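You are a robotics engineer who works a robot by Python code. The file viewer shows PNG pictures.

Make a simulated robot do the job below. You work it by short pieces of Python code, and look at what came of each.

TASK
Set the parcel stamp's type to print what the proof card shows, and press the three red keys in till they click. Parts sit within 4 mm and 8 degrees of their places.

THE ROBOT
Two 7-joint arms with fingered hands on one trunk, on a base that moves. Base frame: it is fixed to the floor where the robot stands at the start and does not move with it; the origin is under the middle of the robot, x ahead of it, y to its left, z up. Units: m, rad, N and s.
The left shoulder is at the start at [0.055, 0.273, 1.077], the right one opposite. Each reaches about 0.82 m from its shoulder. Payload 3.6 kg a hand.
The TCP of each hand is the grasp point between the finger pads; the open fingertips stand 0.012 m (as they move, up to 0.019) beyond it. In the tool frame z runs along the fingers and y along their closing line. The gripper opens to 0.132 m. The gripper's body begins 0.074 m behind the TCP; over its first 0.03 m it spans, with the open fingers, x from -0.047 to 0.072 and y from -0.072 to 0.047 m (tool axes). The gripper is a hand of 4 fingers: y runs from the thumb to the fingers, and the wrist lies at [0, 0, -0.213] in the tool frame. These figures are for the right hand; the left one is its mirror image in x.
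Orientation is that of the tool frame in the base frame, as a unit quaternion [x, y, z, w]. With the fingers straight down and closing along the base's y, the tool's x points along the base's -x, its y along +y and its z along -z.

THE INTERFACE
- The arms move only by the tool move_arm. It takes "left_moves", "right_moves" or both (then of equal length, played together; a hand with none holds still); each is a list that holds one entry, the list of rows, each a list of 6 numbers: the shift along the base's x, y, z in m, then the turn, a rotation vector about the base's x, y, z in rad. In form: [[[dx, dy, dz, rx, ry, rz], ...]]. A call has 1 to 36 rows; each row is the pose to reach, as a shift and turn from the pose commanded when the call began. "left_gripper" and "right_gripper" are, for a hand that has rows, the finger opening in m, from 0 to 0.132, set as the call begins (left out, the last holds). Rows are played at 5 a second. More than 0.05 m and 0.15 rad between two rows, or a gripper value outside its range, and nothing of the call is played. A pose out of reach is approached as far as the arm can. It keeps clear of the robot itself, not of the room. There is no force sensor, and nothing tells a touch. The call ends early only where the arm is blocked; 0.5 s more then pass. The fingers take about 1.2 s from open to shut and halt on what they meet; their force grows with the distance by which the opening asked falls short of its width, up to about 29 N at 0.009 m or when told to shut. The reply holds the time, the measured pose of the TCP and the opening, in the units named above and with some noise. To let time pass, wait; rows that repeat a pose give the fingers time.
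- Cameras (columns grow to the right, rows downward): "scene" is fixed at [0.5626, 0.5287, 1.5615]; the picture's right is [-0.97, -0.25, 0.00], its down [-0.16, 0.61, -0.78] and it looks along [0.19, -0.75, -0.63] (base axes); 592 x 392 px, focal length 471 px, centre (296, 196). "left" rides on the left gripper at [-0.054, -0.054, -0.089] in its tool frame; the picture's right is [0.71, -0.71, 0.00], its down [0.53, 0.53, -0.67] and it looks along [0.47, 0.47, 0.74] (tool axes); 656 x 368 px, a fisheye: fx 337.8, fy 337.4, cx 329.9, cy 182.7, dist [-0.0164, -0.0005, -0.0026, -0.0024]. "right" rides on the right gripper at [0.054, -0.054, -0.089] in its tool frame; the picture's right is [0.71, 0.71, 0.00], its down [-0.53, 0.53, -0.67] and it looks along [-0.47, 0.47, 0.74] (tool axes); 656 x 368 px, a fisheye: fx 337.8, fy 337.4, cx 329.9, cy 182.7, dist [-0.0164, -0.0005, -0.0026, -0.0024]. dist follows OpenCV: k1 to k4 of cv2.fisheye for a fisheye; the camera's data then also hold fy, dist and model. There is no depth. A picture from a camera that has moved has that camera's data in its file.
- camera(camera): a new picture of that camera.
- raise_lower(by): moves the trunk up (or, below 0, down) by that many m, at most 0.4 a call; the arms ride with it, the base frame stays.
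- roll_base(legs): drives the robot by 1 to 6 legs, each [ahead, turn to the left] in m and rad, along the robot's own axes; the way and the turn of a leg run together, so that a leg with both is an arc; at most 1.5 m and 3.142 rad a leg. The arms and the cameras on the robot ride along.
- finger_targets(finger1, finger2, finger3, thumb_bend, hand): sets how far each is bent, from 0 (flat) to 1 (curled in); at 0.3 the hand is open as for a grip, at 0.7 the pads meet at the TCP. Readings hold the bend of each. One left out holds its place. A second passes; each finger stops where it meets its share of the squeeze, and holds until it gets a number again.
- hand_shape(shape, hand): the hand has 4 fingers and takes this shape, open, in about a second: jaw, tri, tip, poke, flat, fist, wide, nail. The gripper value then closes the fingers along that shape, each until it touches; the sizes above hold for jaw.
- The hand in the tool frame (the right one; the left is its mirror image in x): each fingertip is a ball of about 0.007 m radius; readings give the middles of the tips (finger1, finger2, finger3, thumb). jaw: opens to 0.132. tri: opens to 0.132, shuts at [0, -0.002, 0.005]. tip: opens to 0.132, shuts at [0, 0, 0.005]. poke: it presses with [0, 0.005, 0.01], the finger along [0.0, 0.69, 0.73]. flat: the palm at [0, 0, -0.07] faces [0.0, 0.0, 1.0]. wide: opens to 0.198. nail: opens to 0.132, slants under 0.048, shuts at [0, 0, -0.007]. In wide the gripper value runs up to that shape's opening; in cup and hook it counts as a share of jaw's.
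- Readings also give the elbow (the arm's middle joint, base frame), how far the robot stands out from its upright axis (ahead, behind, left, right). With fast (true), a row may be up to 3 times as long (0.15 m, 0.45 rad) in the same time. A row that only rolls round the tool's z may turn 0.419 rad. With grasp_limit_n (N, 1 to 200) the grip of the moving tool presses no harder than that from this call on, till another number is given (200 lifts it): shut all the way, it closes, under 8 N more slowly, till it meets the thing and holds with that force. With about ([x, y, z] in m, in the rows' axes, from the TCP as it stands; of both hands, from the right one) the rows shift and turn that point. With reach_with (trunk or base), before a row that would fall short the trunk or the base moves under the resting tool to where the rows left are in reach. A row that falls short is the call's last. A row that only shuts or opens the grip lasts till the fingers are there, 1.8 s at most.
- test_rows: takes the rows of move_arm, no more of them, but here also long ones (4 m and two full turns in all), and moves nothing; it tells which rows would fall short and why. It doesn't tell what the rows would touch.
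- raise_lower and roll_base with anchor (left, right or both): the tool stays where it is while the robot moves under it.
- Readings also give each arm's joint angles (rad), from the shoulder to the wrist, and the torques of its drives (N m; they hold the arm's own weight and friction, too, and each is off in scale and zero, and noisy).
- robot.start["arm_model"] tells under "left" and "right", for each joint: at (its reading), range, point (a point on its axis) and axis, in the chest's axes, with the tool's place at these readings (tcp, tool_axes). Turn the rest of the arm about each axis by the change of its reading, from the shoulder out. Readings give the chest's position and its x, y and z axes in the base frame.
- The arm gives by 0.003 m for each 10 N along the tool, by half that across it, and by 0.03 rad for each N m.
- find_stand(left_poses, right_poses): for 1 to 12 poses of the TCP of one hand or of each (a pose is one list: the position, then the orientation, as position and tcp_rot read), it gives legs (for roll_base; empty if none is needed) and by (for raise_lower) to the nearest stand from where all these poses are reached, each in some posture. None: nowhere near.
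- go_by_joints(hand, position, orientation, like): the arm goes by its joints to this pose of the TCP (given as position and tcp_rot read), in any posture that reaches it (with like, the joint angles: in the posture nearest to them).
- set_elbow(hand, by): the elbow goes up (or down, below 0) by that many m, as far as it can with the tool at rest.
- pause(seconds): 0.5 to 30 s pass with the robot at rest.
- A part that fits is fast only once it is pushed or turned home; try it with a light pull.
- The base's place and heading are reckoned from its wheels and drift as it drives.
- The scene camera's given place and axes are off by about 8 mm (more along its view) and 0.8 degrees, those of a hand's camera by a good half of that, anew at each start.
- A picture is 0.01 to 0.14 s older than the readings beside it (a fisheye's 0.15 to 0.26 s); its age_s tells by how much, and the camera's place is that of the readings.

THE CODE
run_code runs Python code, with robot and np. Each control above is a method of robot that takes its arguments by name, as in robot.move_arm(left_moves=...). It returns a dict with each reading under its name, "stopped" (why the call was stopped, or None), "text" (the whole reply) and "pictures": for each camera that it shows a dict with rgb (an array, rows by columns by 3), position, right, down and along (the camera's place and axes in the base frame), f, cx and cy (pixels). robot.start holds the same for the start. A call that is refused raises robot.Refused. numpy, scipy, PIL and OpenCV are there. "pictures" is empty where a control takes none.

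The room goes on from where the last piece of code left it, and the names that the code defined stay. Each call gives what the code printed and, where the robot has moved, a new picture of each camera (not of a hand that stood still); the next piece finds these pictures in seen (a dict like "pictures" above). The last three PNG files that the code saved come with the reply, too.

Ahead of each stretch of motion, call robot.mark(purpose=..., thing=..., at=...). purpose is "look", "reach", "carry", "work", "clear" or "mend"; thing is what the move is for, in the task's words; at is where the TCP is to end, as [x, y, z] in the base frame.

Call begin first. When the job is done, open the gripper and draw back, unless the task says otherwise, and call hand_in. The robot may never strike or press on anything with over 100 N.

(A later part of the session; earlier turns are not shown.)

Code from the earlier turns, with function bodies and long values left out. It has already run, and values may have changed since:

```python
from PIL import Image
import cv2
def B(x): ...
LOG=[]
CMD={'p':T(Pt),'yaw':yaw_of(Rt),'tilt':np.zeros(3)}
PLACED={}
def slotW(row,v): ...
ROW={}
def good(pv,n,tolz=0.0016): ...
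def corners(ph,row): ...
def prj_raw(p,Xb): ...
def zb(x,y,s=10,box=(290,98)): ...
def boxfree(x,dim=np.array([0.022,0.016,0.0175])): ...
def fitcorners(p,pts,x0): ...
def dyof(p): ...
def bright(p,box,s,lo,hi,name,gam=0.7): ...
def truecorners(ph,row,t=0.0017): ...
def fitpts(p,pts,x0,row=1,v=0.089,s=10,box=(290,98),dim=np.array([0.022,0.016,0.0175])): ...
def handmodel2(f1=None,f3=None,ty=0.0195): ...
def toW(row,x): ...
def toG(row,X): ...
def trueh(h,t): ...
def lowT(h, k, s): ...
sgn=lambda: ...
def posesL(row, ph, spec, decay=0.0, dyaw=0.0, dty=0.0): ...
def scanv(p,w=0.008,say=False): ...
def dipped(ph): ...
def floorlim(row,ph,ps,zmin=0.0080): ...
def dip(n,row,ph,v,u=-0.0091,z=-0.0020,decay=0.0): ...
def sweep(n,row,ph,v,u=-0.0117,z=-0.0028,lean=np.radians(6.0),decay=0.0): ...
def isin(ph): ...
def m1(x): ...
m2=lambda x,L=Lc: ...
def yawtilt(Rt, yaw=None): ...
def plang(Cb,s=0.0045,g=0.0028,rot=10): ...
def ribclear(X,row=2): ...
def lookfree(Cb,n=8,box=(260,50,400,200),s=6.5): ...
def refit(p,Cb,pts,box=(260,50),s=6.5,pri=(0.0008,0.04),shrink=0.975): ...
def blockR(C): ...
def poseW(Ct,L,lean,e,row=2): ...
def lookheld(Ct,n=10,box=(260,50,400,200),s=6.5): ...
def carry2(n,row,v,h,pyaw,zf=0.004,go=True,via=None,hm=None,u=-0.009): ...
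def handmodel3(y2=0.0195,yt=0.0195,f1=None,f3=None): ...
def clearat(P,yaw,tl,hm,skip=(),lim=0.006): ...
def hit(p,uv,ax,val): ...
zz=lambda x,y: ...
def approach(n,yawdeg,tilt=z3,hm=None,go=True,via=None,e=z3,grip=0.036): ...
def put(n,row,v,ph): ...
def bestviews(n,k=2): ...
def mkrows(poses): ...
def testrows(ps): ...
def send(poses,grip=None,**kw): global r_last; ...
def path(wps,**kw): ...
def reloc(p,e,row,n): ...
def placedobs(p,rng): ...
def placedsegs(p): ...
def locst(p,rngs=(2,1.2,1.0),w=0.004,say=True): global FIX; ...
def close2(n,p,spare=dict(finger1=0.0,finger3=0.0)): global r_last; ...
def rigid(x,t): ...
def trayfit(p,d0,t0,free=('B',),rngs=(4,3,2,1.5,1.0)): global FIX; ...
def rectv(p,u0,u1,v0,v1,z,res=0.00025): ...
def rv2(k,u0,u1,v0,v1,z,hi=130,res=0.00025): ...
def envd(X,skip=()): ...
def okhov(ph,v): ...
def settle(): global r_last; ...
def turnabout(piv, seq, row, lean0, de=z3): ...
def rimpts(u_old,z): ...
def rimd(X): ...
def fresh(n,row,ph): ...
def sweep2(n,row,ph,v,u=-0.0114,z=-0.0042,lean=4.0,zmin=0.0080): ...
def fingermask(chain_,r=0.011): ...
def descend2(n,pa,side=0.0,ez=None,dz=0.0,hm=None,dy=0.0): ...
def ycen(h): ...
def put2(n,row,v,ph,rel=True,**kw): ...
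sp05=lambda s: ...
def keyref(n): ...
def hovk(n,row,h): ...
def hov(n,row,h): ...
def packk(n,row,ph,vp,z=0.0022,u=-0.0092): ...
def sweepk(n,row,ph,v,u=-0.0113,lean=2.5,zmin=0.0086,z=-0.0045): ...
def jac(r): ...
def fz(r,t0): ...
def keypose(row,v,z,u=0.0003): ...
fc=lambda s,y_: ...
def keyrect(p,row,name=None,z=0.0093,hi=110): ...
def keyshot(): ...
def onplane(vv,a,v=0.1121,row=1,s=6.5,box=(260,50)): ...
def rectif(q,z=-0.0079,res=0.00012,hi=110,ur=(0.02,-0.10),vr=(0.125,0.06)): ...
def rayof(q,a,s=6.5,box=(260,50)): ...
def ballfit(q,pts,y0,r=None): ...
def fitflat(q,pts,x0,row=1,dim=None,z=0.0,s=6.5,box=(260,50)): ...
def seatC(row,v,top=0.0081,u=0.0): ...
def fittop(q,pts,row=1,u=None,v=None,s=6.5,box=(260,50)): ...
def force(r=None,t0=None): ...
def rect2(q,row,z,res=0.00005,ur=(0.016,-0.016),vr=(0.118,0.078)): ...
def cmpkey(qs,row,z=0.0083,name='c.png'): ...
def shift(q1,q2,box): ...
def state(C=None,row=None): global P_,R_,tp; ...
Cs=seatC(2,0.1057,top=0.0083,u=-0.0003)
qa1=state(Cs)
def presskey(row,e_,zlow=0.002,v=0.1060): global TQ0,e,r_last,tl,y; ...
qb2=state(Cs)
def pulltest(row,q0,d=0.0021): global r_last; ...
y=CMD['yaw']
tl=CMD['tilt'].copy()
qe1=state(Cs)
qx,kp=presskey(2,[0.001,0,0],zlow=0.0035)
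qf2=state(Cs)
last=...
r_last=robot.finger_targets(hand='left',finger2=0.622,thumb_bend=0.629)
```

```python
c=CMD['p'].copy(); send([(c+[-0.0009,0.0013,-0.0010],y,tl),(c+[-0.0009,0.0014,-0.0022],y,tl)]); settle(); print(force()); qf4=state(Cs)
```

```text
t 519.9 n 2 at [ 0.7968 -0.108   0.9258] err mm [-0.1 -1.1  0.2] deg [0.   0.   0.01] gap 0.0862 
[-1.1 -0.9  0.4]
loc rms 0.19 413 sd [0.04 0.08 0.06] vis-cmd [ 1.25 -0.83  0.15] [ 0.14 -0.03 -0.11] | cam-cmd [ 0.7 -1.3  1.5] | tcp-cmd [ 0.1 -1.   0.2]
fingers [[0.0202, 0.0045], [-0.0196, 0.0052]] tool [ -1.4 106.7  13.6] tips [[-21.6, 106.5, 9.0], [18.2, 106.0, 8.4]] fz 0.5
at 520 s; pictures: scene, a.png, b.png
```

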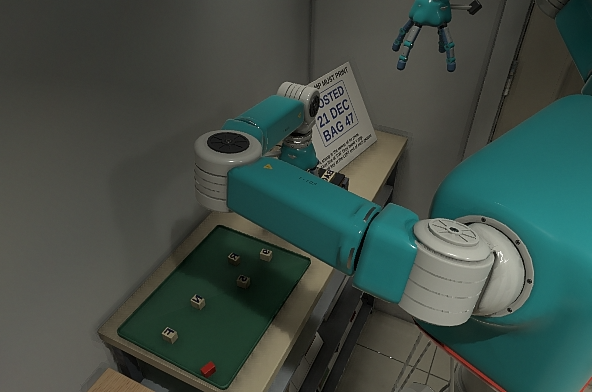

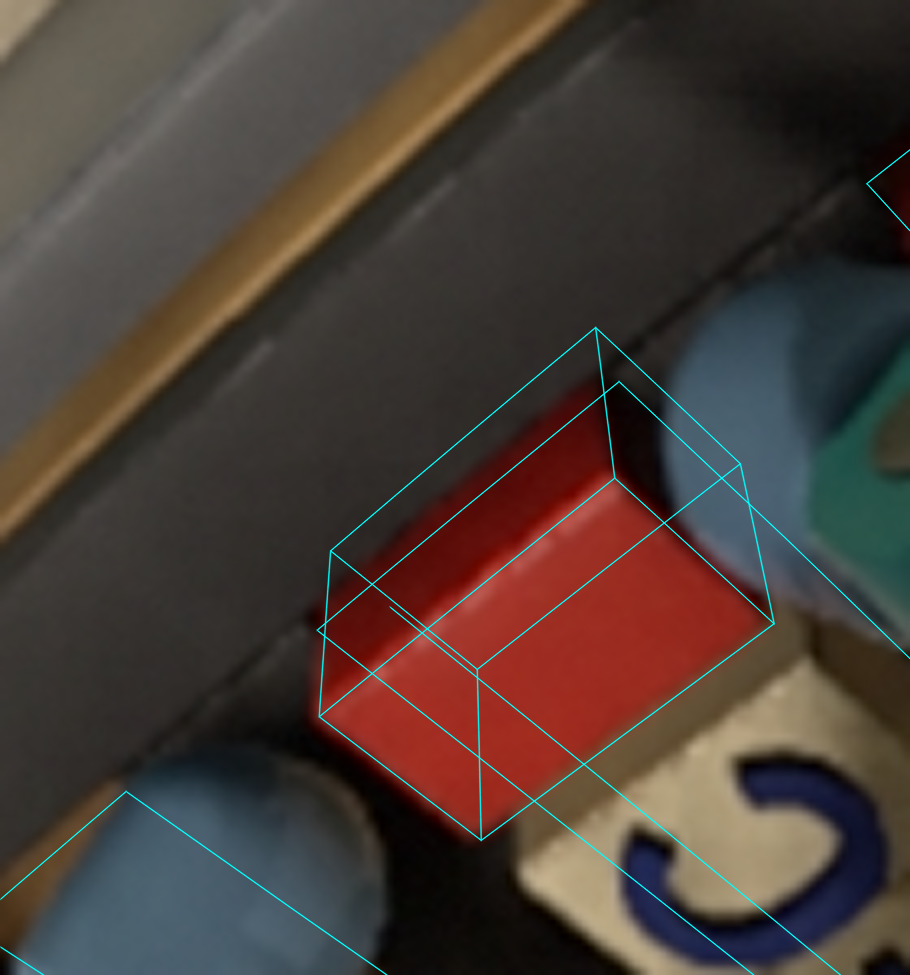

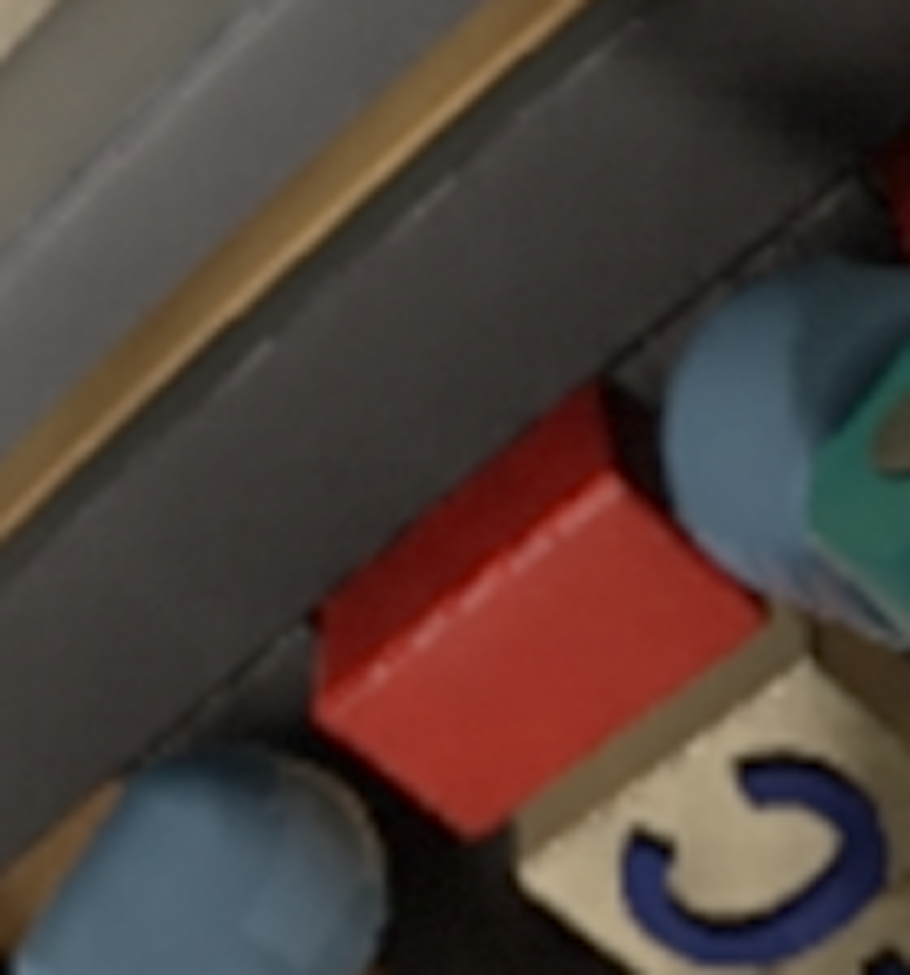

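```python
tq0=np.array(r_last['left_joint torques'])
c=CMD['p'].copy()+[0.0009,-0.0006,0]; send([(c,y,tl),(c,y,tl),(c,y,tl)],grip=0.018,grasp_limit_n=2); print(force(t0=tq0),r_last['left_shape'],r_last['left_fingertips']); settle(); print(force(t0=tq0),r_last['left_finger_gap'],r_last['left_fingertips']); qf5=state(Cs); cmpkey([qf4,qf5],2)
```

```text
t 521.5 n 3 at [ 0.7986 -0.1093  0.9246] err mm [ 0.8 -1.8 -1. ] deg [0.   0.   0.01] gap 0.0251 
[0.6 0.1 0.4] tip [[-0.0915, 0.0001, -0.0051], [0.0, 0.0158, 0.0042], [0.0911, -0.0008, -0.0057], [0.0, -0.0179, 0.004]]
[0.  0.5 0.7] 0.0251 [[-0.0889, -0.0001, -0.0039], [0.0, 0.0158, 0.0042], [0.0908, 0.0, -0.0057], [0.0, -0.0179, 0.004]]
loc rms 0.21 424 sd [0.04 0.08 0.06] vis-cmd [ 1.33 -0.88 -0.3 ] [ 0.02 -0.08 -0.14] | cam-cmd [ 0.9 -1.8 -1. ] | tcp-cmd [ 0.8 -1.8 -0.9]
fingers [[0.0158, 0.0042], [-0.0179, 0.004]] tool [ -0.4 106.   13.1] tips [[-16.2, 106.1, 8.9], [17.5, 106.0, 9.1]] fz 1.0
at 522 s; pictures: scene, left, a.png, b.png, c.png
```

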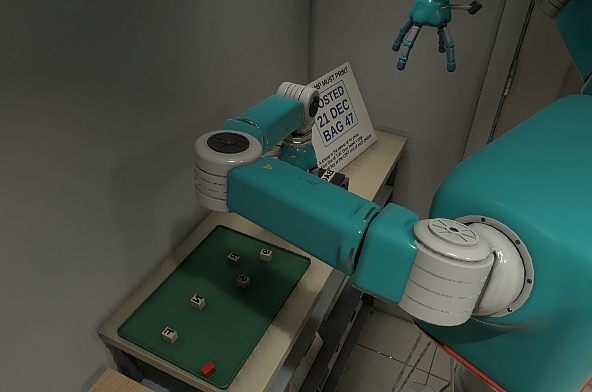

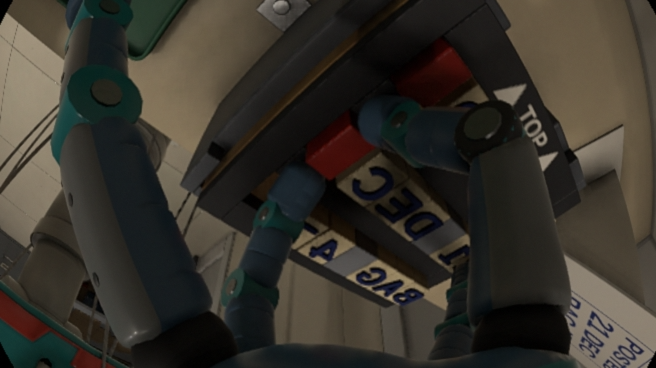

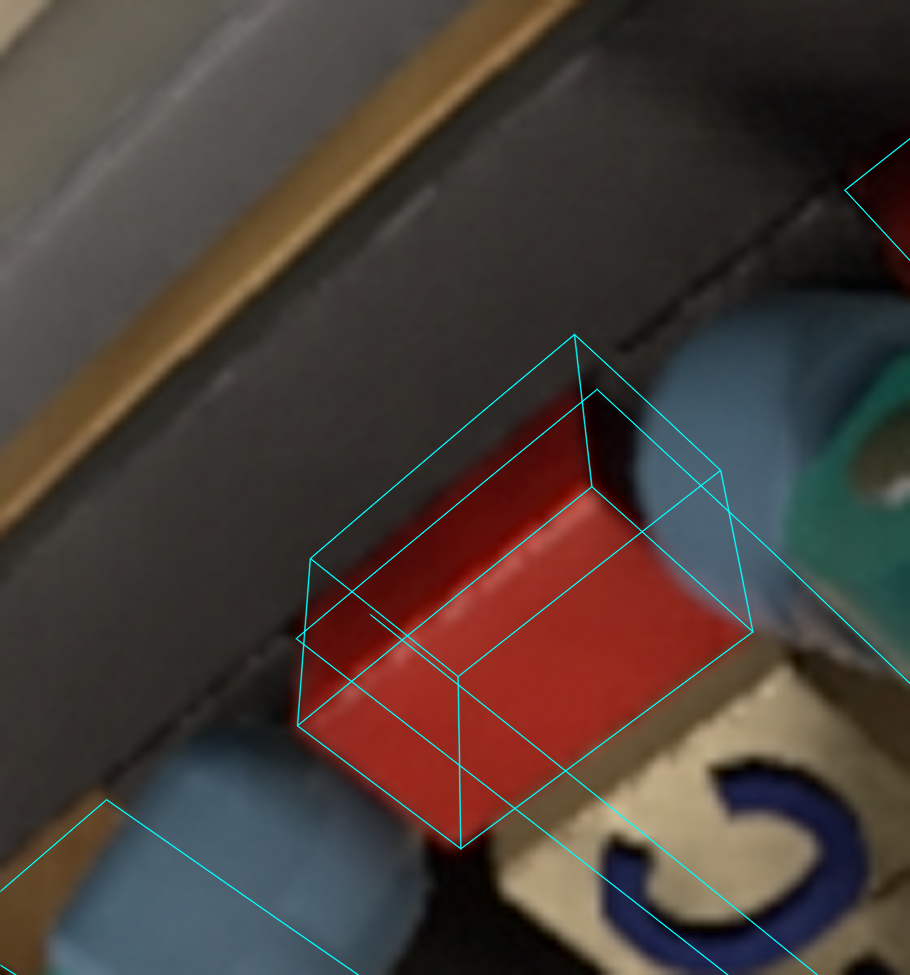

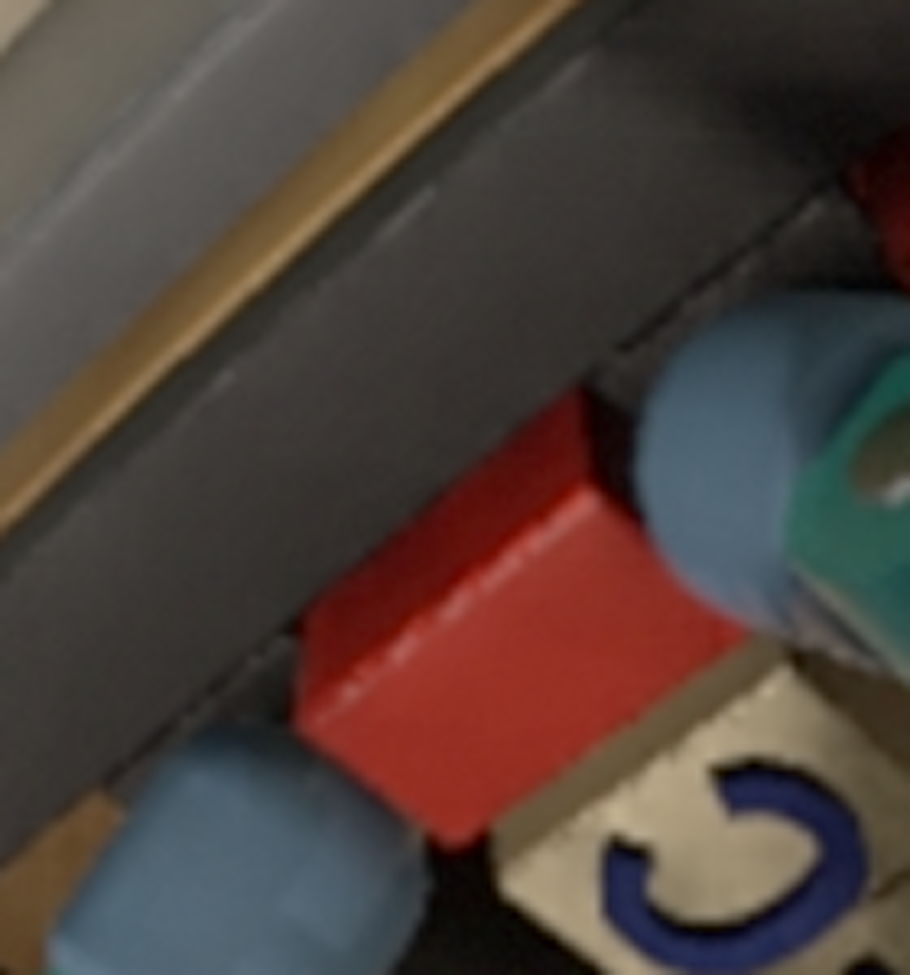

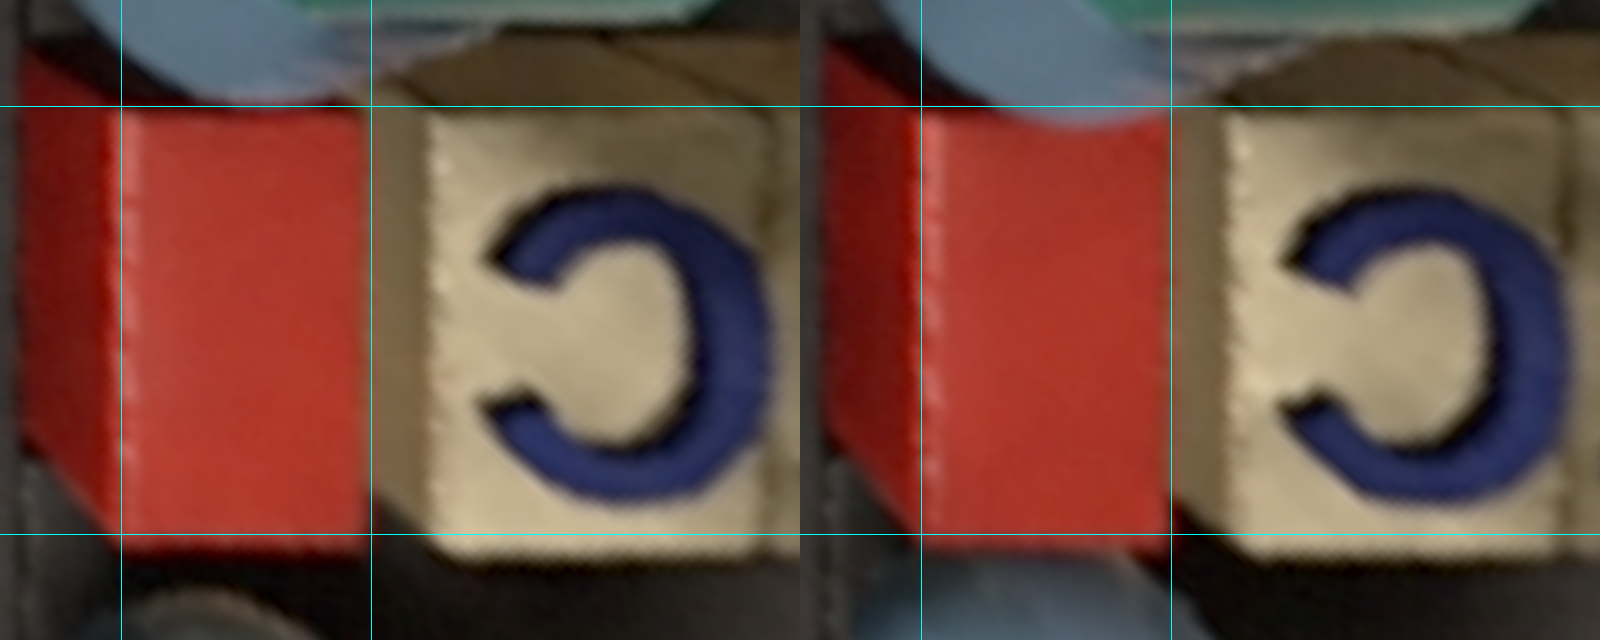

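```python
tq1=np.array(r_last['left_joint torques'])
c=CMD['p'].copy(); send([(c+[0,0,0.0012],y,tl),(c+[0,0,0.0025],y,tl)]); print(force(t0=tq1)); settle(); print(force(t0=tq1),force(t0=tq0),r_last['left_finger_gap'],r_last['left_fingertips']); qf6=state(Cs); cmpkey([qf4,qf5,qf6,qa1],2)
```

```text
t 522.7 n 2 at [ 0.7984 -0.1083  0.9269] err mm [ 0.6 -0.8 -1.2] deg [0.   0.   0.01] gap 0.025 
[ 0.8 -0.2 -1.2]
[ 1.6  0.9 -0.4] [1.6 1.5 0.2] 0.025 [[-0.0889, -0.0001, -0.0039], [0.0, 0.0158, 0.0042], [0.0907, 0.0001, -0.0035], [0.0, -0.0179, 0.004]]
loc rms 0.22 408 sd [0.04 0.07 0.06] vis-cmd [ 1.31 -0.72 -0.77] [ 0.14  0.02 -0.09] | cam-cmd [ 1.9 -1.6 -0.9] | tcp-cmd [ 0.6 -0.9 -1.1]
fingers [[0.0158, 0.0042], [-0.0179, 0.004]] tool [ -0.4 106.2  15.1] tips [[-16.2, 106.2, 10.9], [17.5, 106.2, 11.1]] fz 0.6
at 523 s; pictures: scene, a.png, b.png, c.png
```

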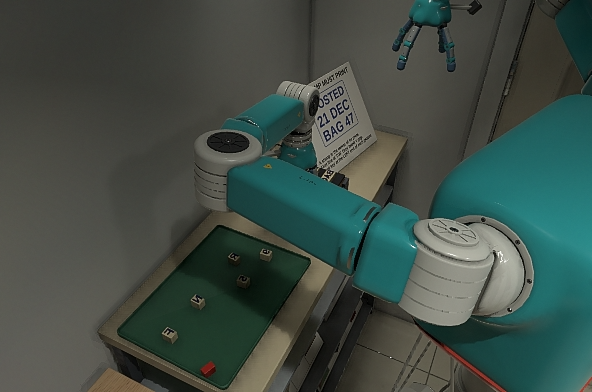

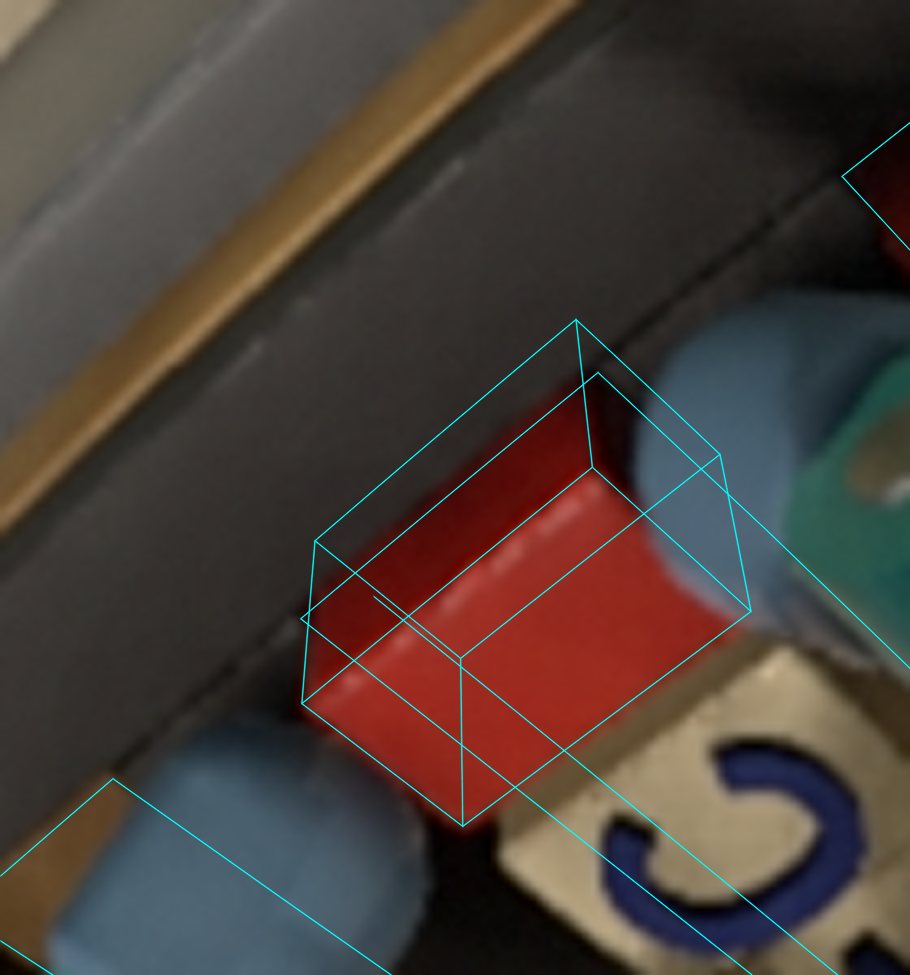

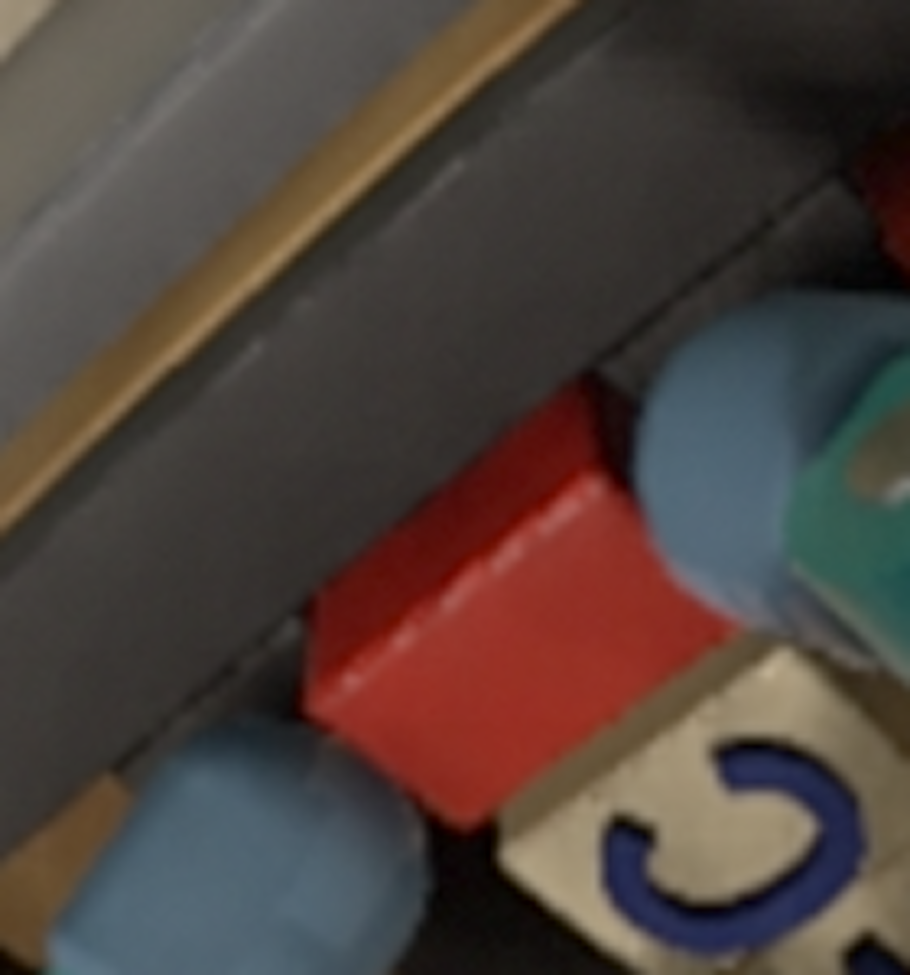

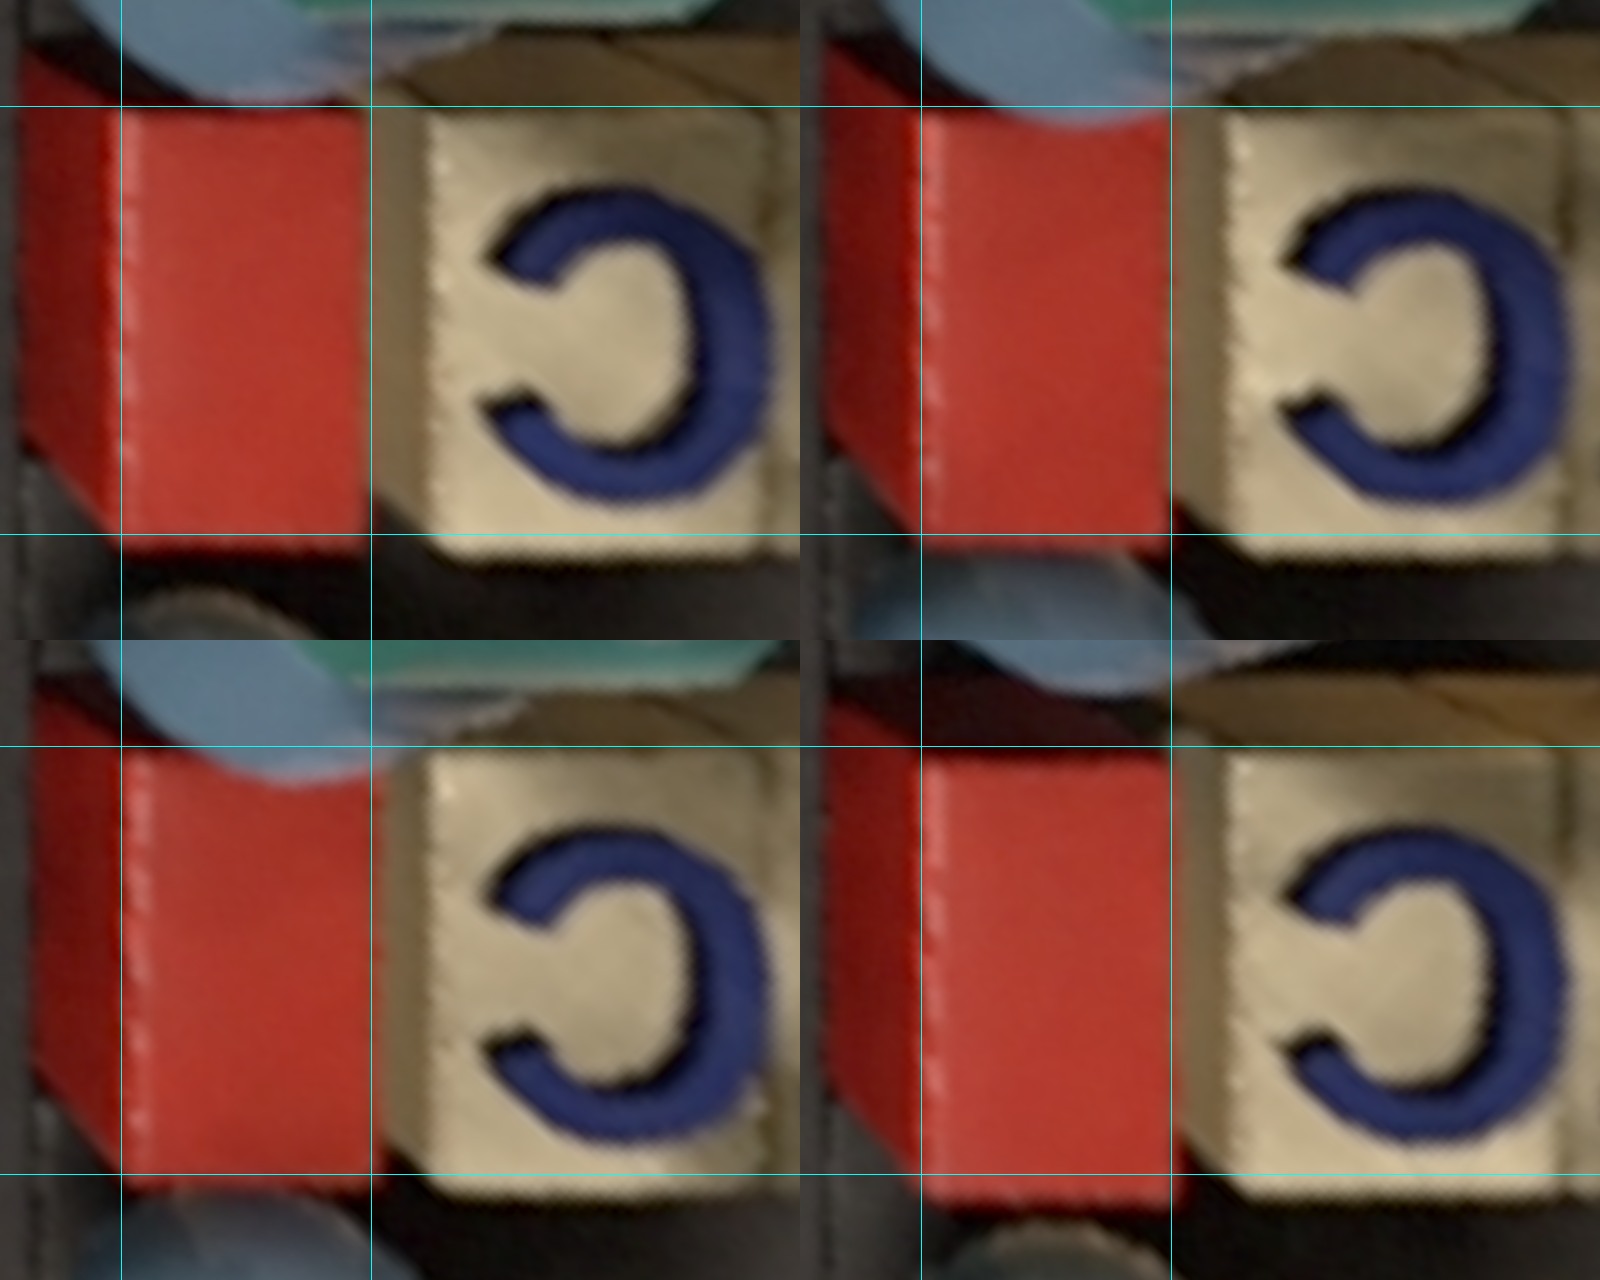

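```python
qf7=state(Cs)
def prof(q,row,z):
    im=rect2(q,row,z).astype(float); return im
ims=[]
for q in (qf5,qf6,qf7,qa1):
    for z in (0.0,):
        im=rect2(q,2,z); im=(255*np.clip(im/80,0,1)**0.7).astype(np.uint8).copy()
        for u_ in (-0.01155,0.01155): yy=int((0.016-u_)/0.00005); cv2.line(im,(0,yy),(im.shape[1],yy),(0,255,255),1)
        for v_ in (0.1123,): xx=int((0.118-v_)/0.00005); cv2.line(im,(xx,0),(xx,im.shape[0]),(0,255,255),1)
        ims.append(im)
Image.fromarray(np.vstack([np.hstack(ims[:2]),np.hstack(ims[2:])])).save('d.png'); cmpkey([qf5,qf6,qf7,qa1],2)
```

```text
loc rms 0.22 408 sd [0.04 0.07 0.06] vis-cmd [ 1.31 -0.72 -0.78] [ 0.14  0.02 -0.09] | cam-cmd [ 1.9 -1.6 -0.9] | tcp-cmd [ 0.6 -0.9 -1.1]
fingers [[0.0158, 0.0042], [-0.0179, 0.004]] tool [ -0.4 106.2  15.1] tips [[-16.2, 106.2, 10.9], [17.5, 106.2, 11.1]] fz 0.6
at 523 s; pictures: b.png, d.png, c.png
```

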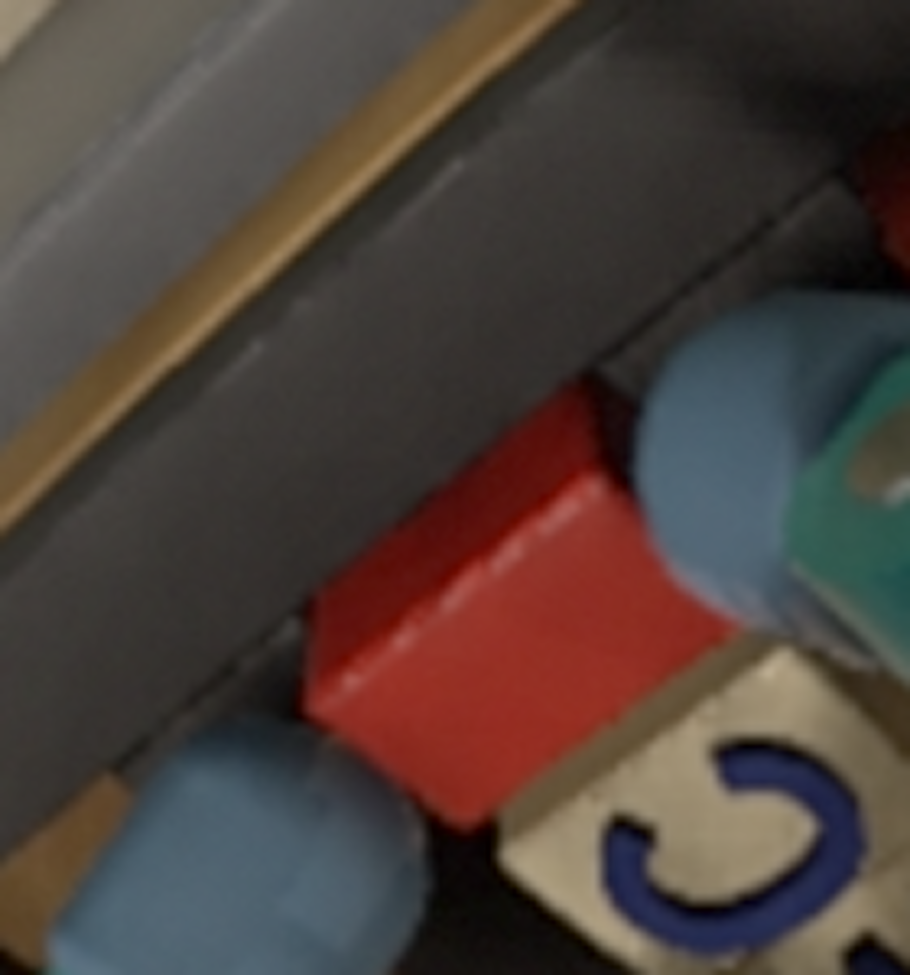

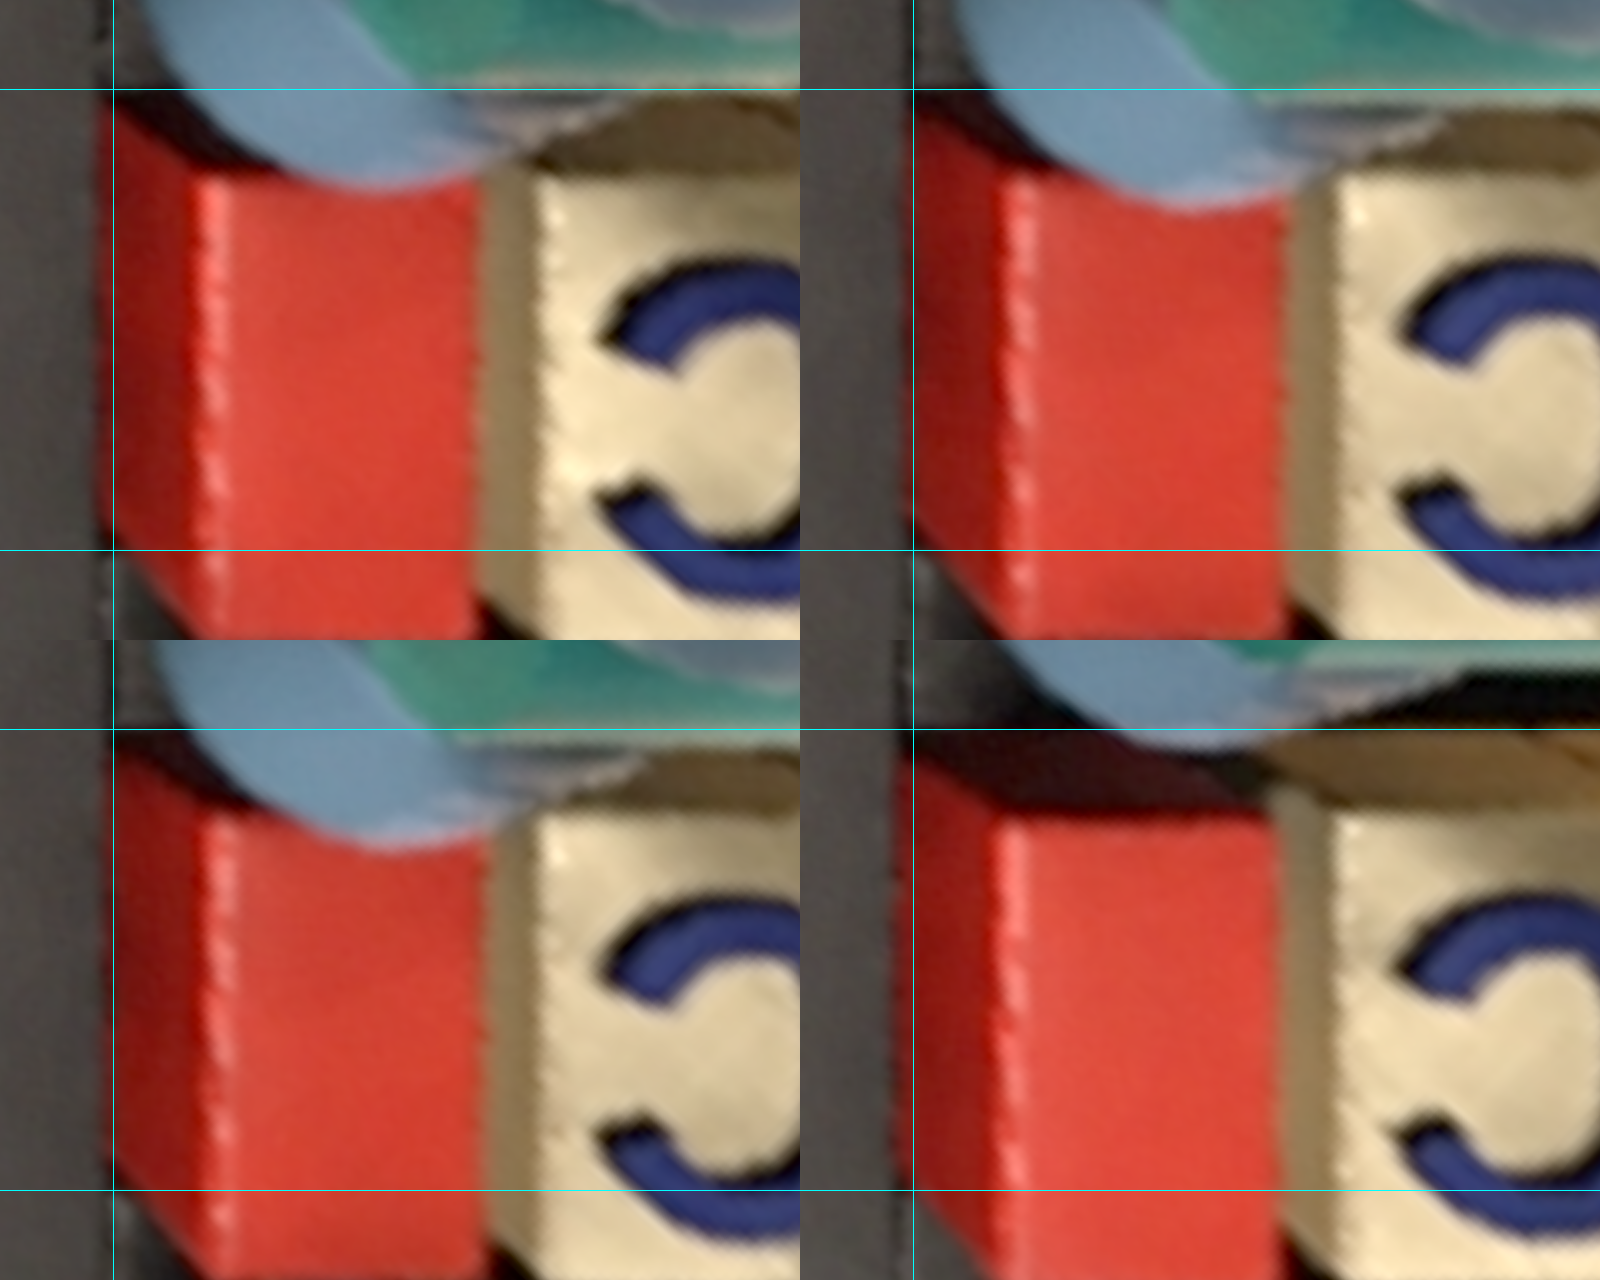

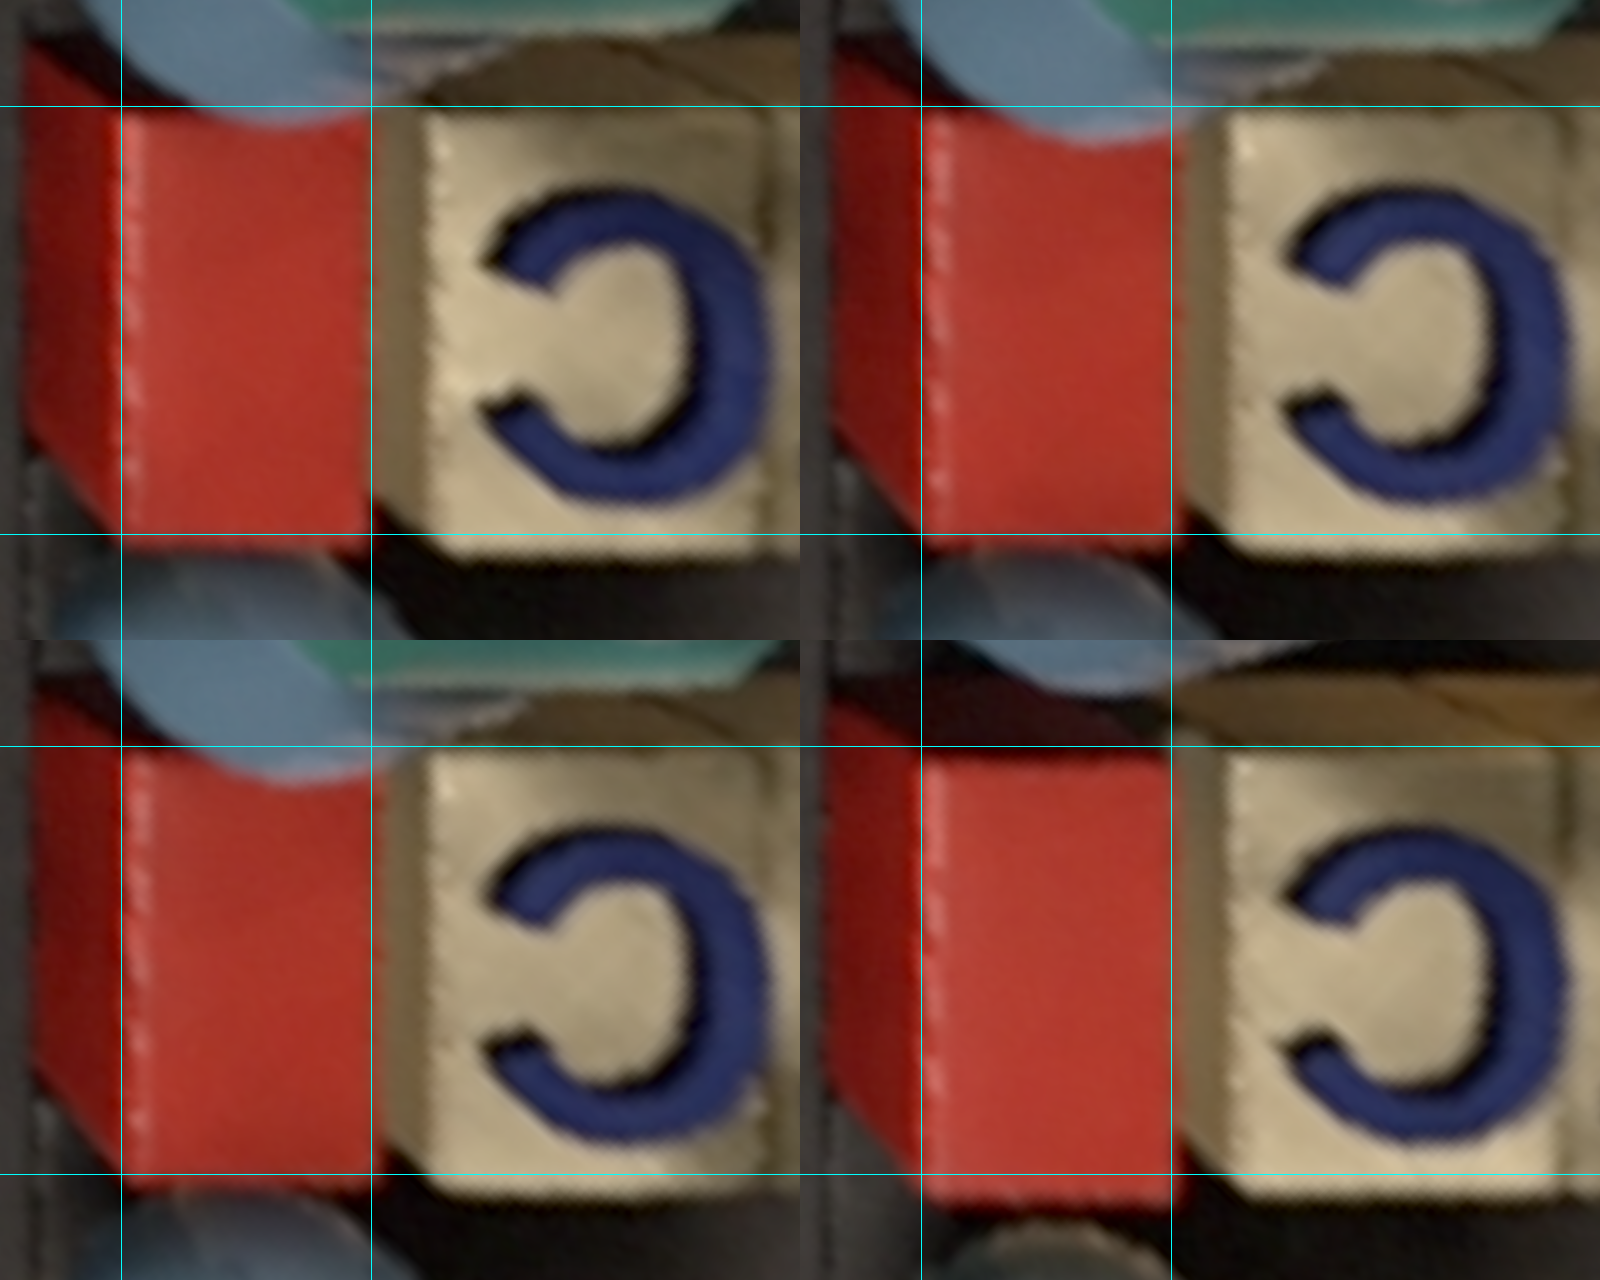

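```python
tl=np.array([-0.05,0,0]); c=CMD['p'].copy()+[0,0.0001,-0.0028]
send([(c+[0,0,0.0012],y,tl*0.6),(c,y,tl)]); settle(); print(force(t0=tq0),r_last['left_fingertips']); qf8=state(Cs); cmpkey([qf4,qf5,qf7,qf8],2)
```

```text
t 523.9 n 2 at [ 0.7971 -0.1093  0.9259] err mm [-0.7 -1.9  0.6] deg [-0.19 -0.2  -0.07] gap 0.025 
[ 1.8 -0.   2.1] [[-0.0889, -0.0001, -0.0039], [0.0, 0.0158, 0.0042], [0.0907, 0.0001, -0.0035], [0.0, -0.0179, 0.004]]
loc rms 0.18 336 sd [0.11 0.16 0.17] vis-cmd [ 1.26 -1.1  -0.04] [-0.09 -0.22 -0.15] | cam-cmd [ 0.8 -1.8  0.3] | tcp-cmd [-0.8 -1.9  0.6]
fingers [[0.0158, 0.0042], [-0.0179, 0.004]] tool [ -0.4 105.9  13.1] tips [[-16.4, 105.9, 9.6], [17.3, 105.8, 8.2]] fz 3.2
at 524 s; pictures: scene, a.png, b.png, c.png
```

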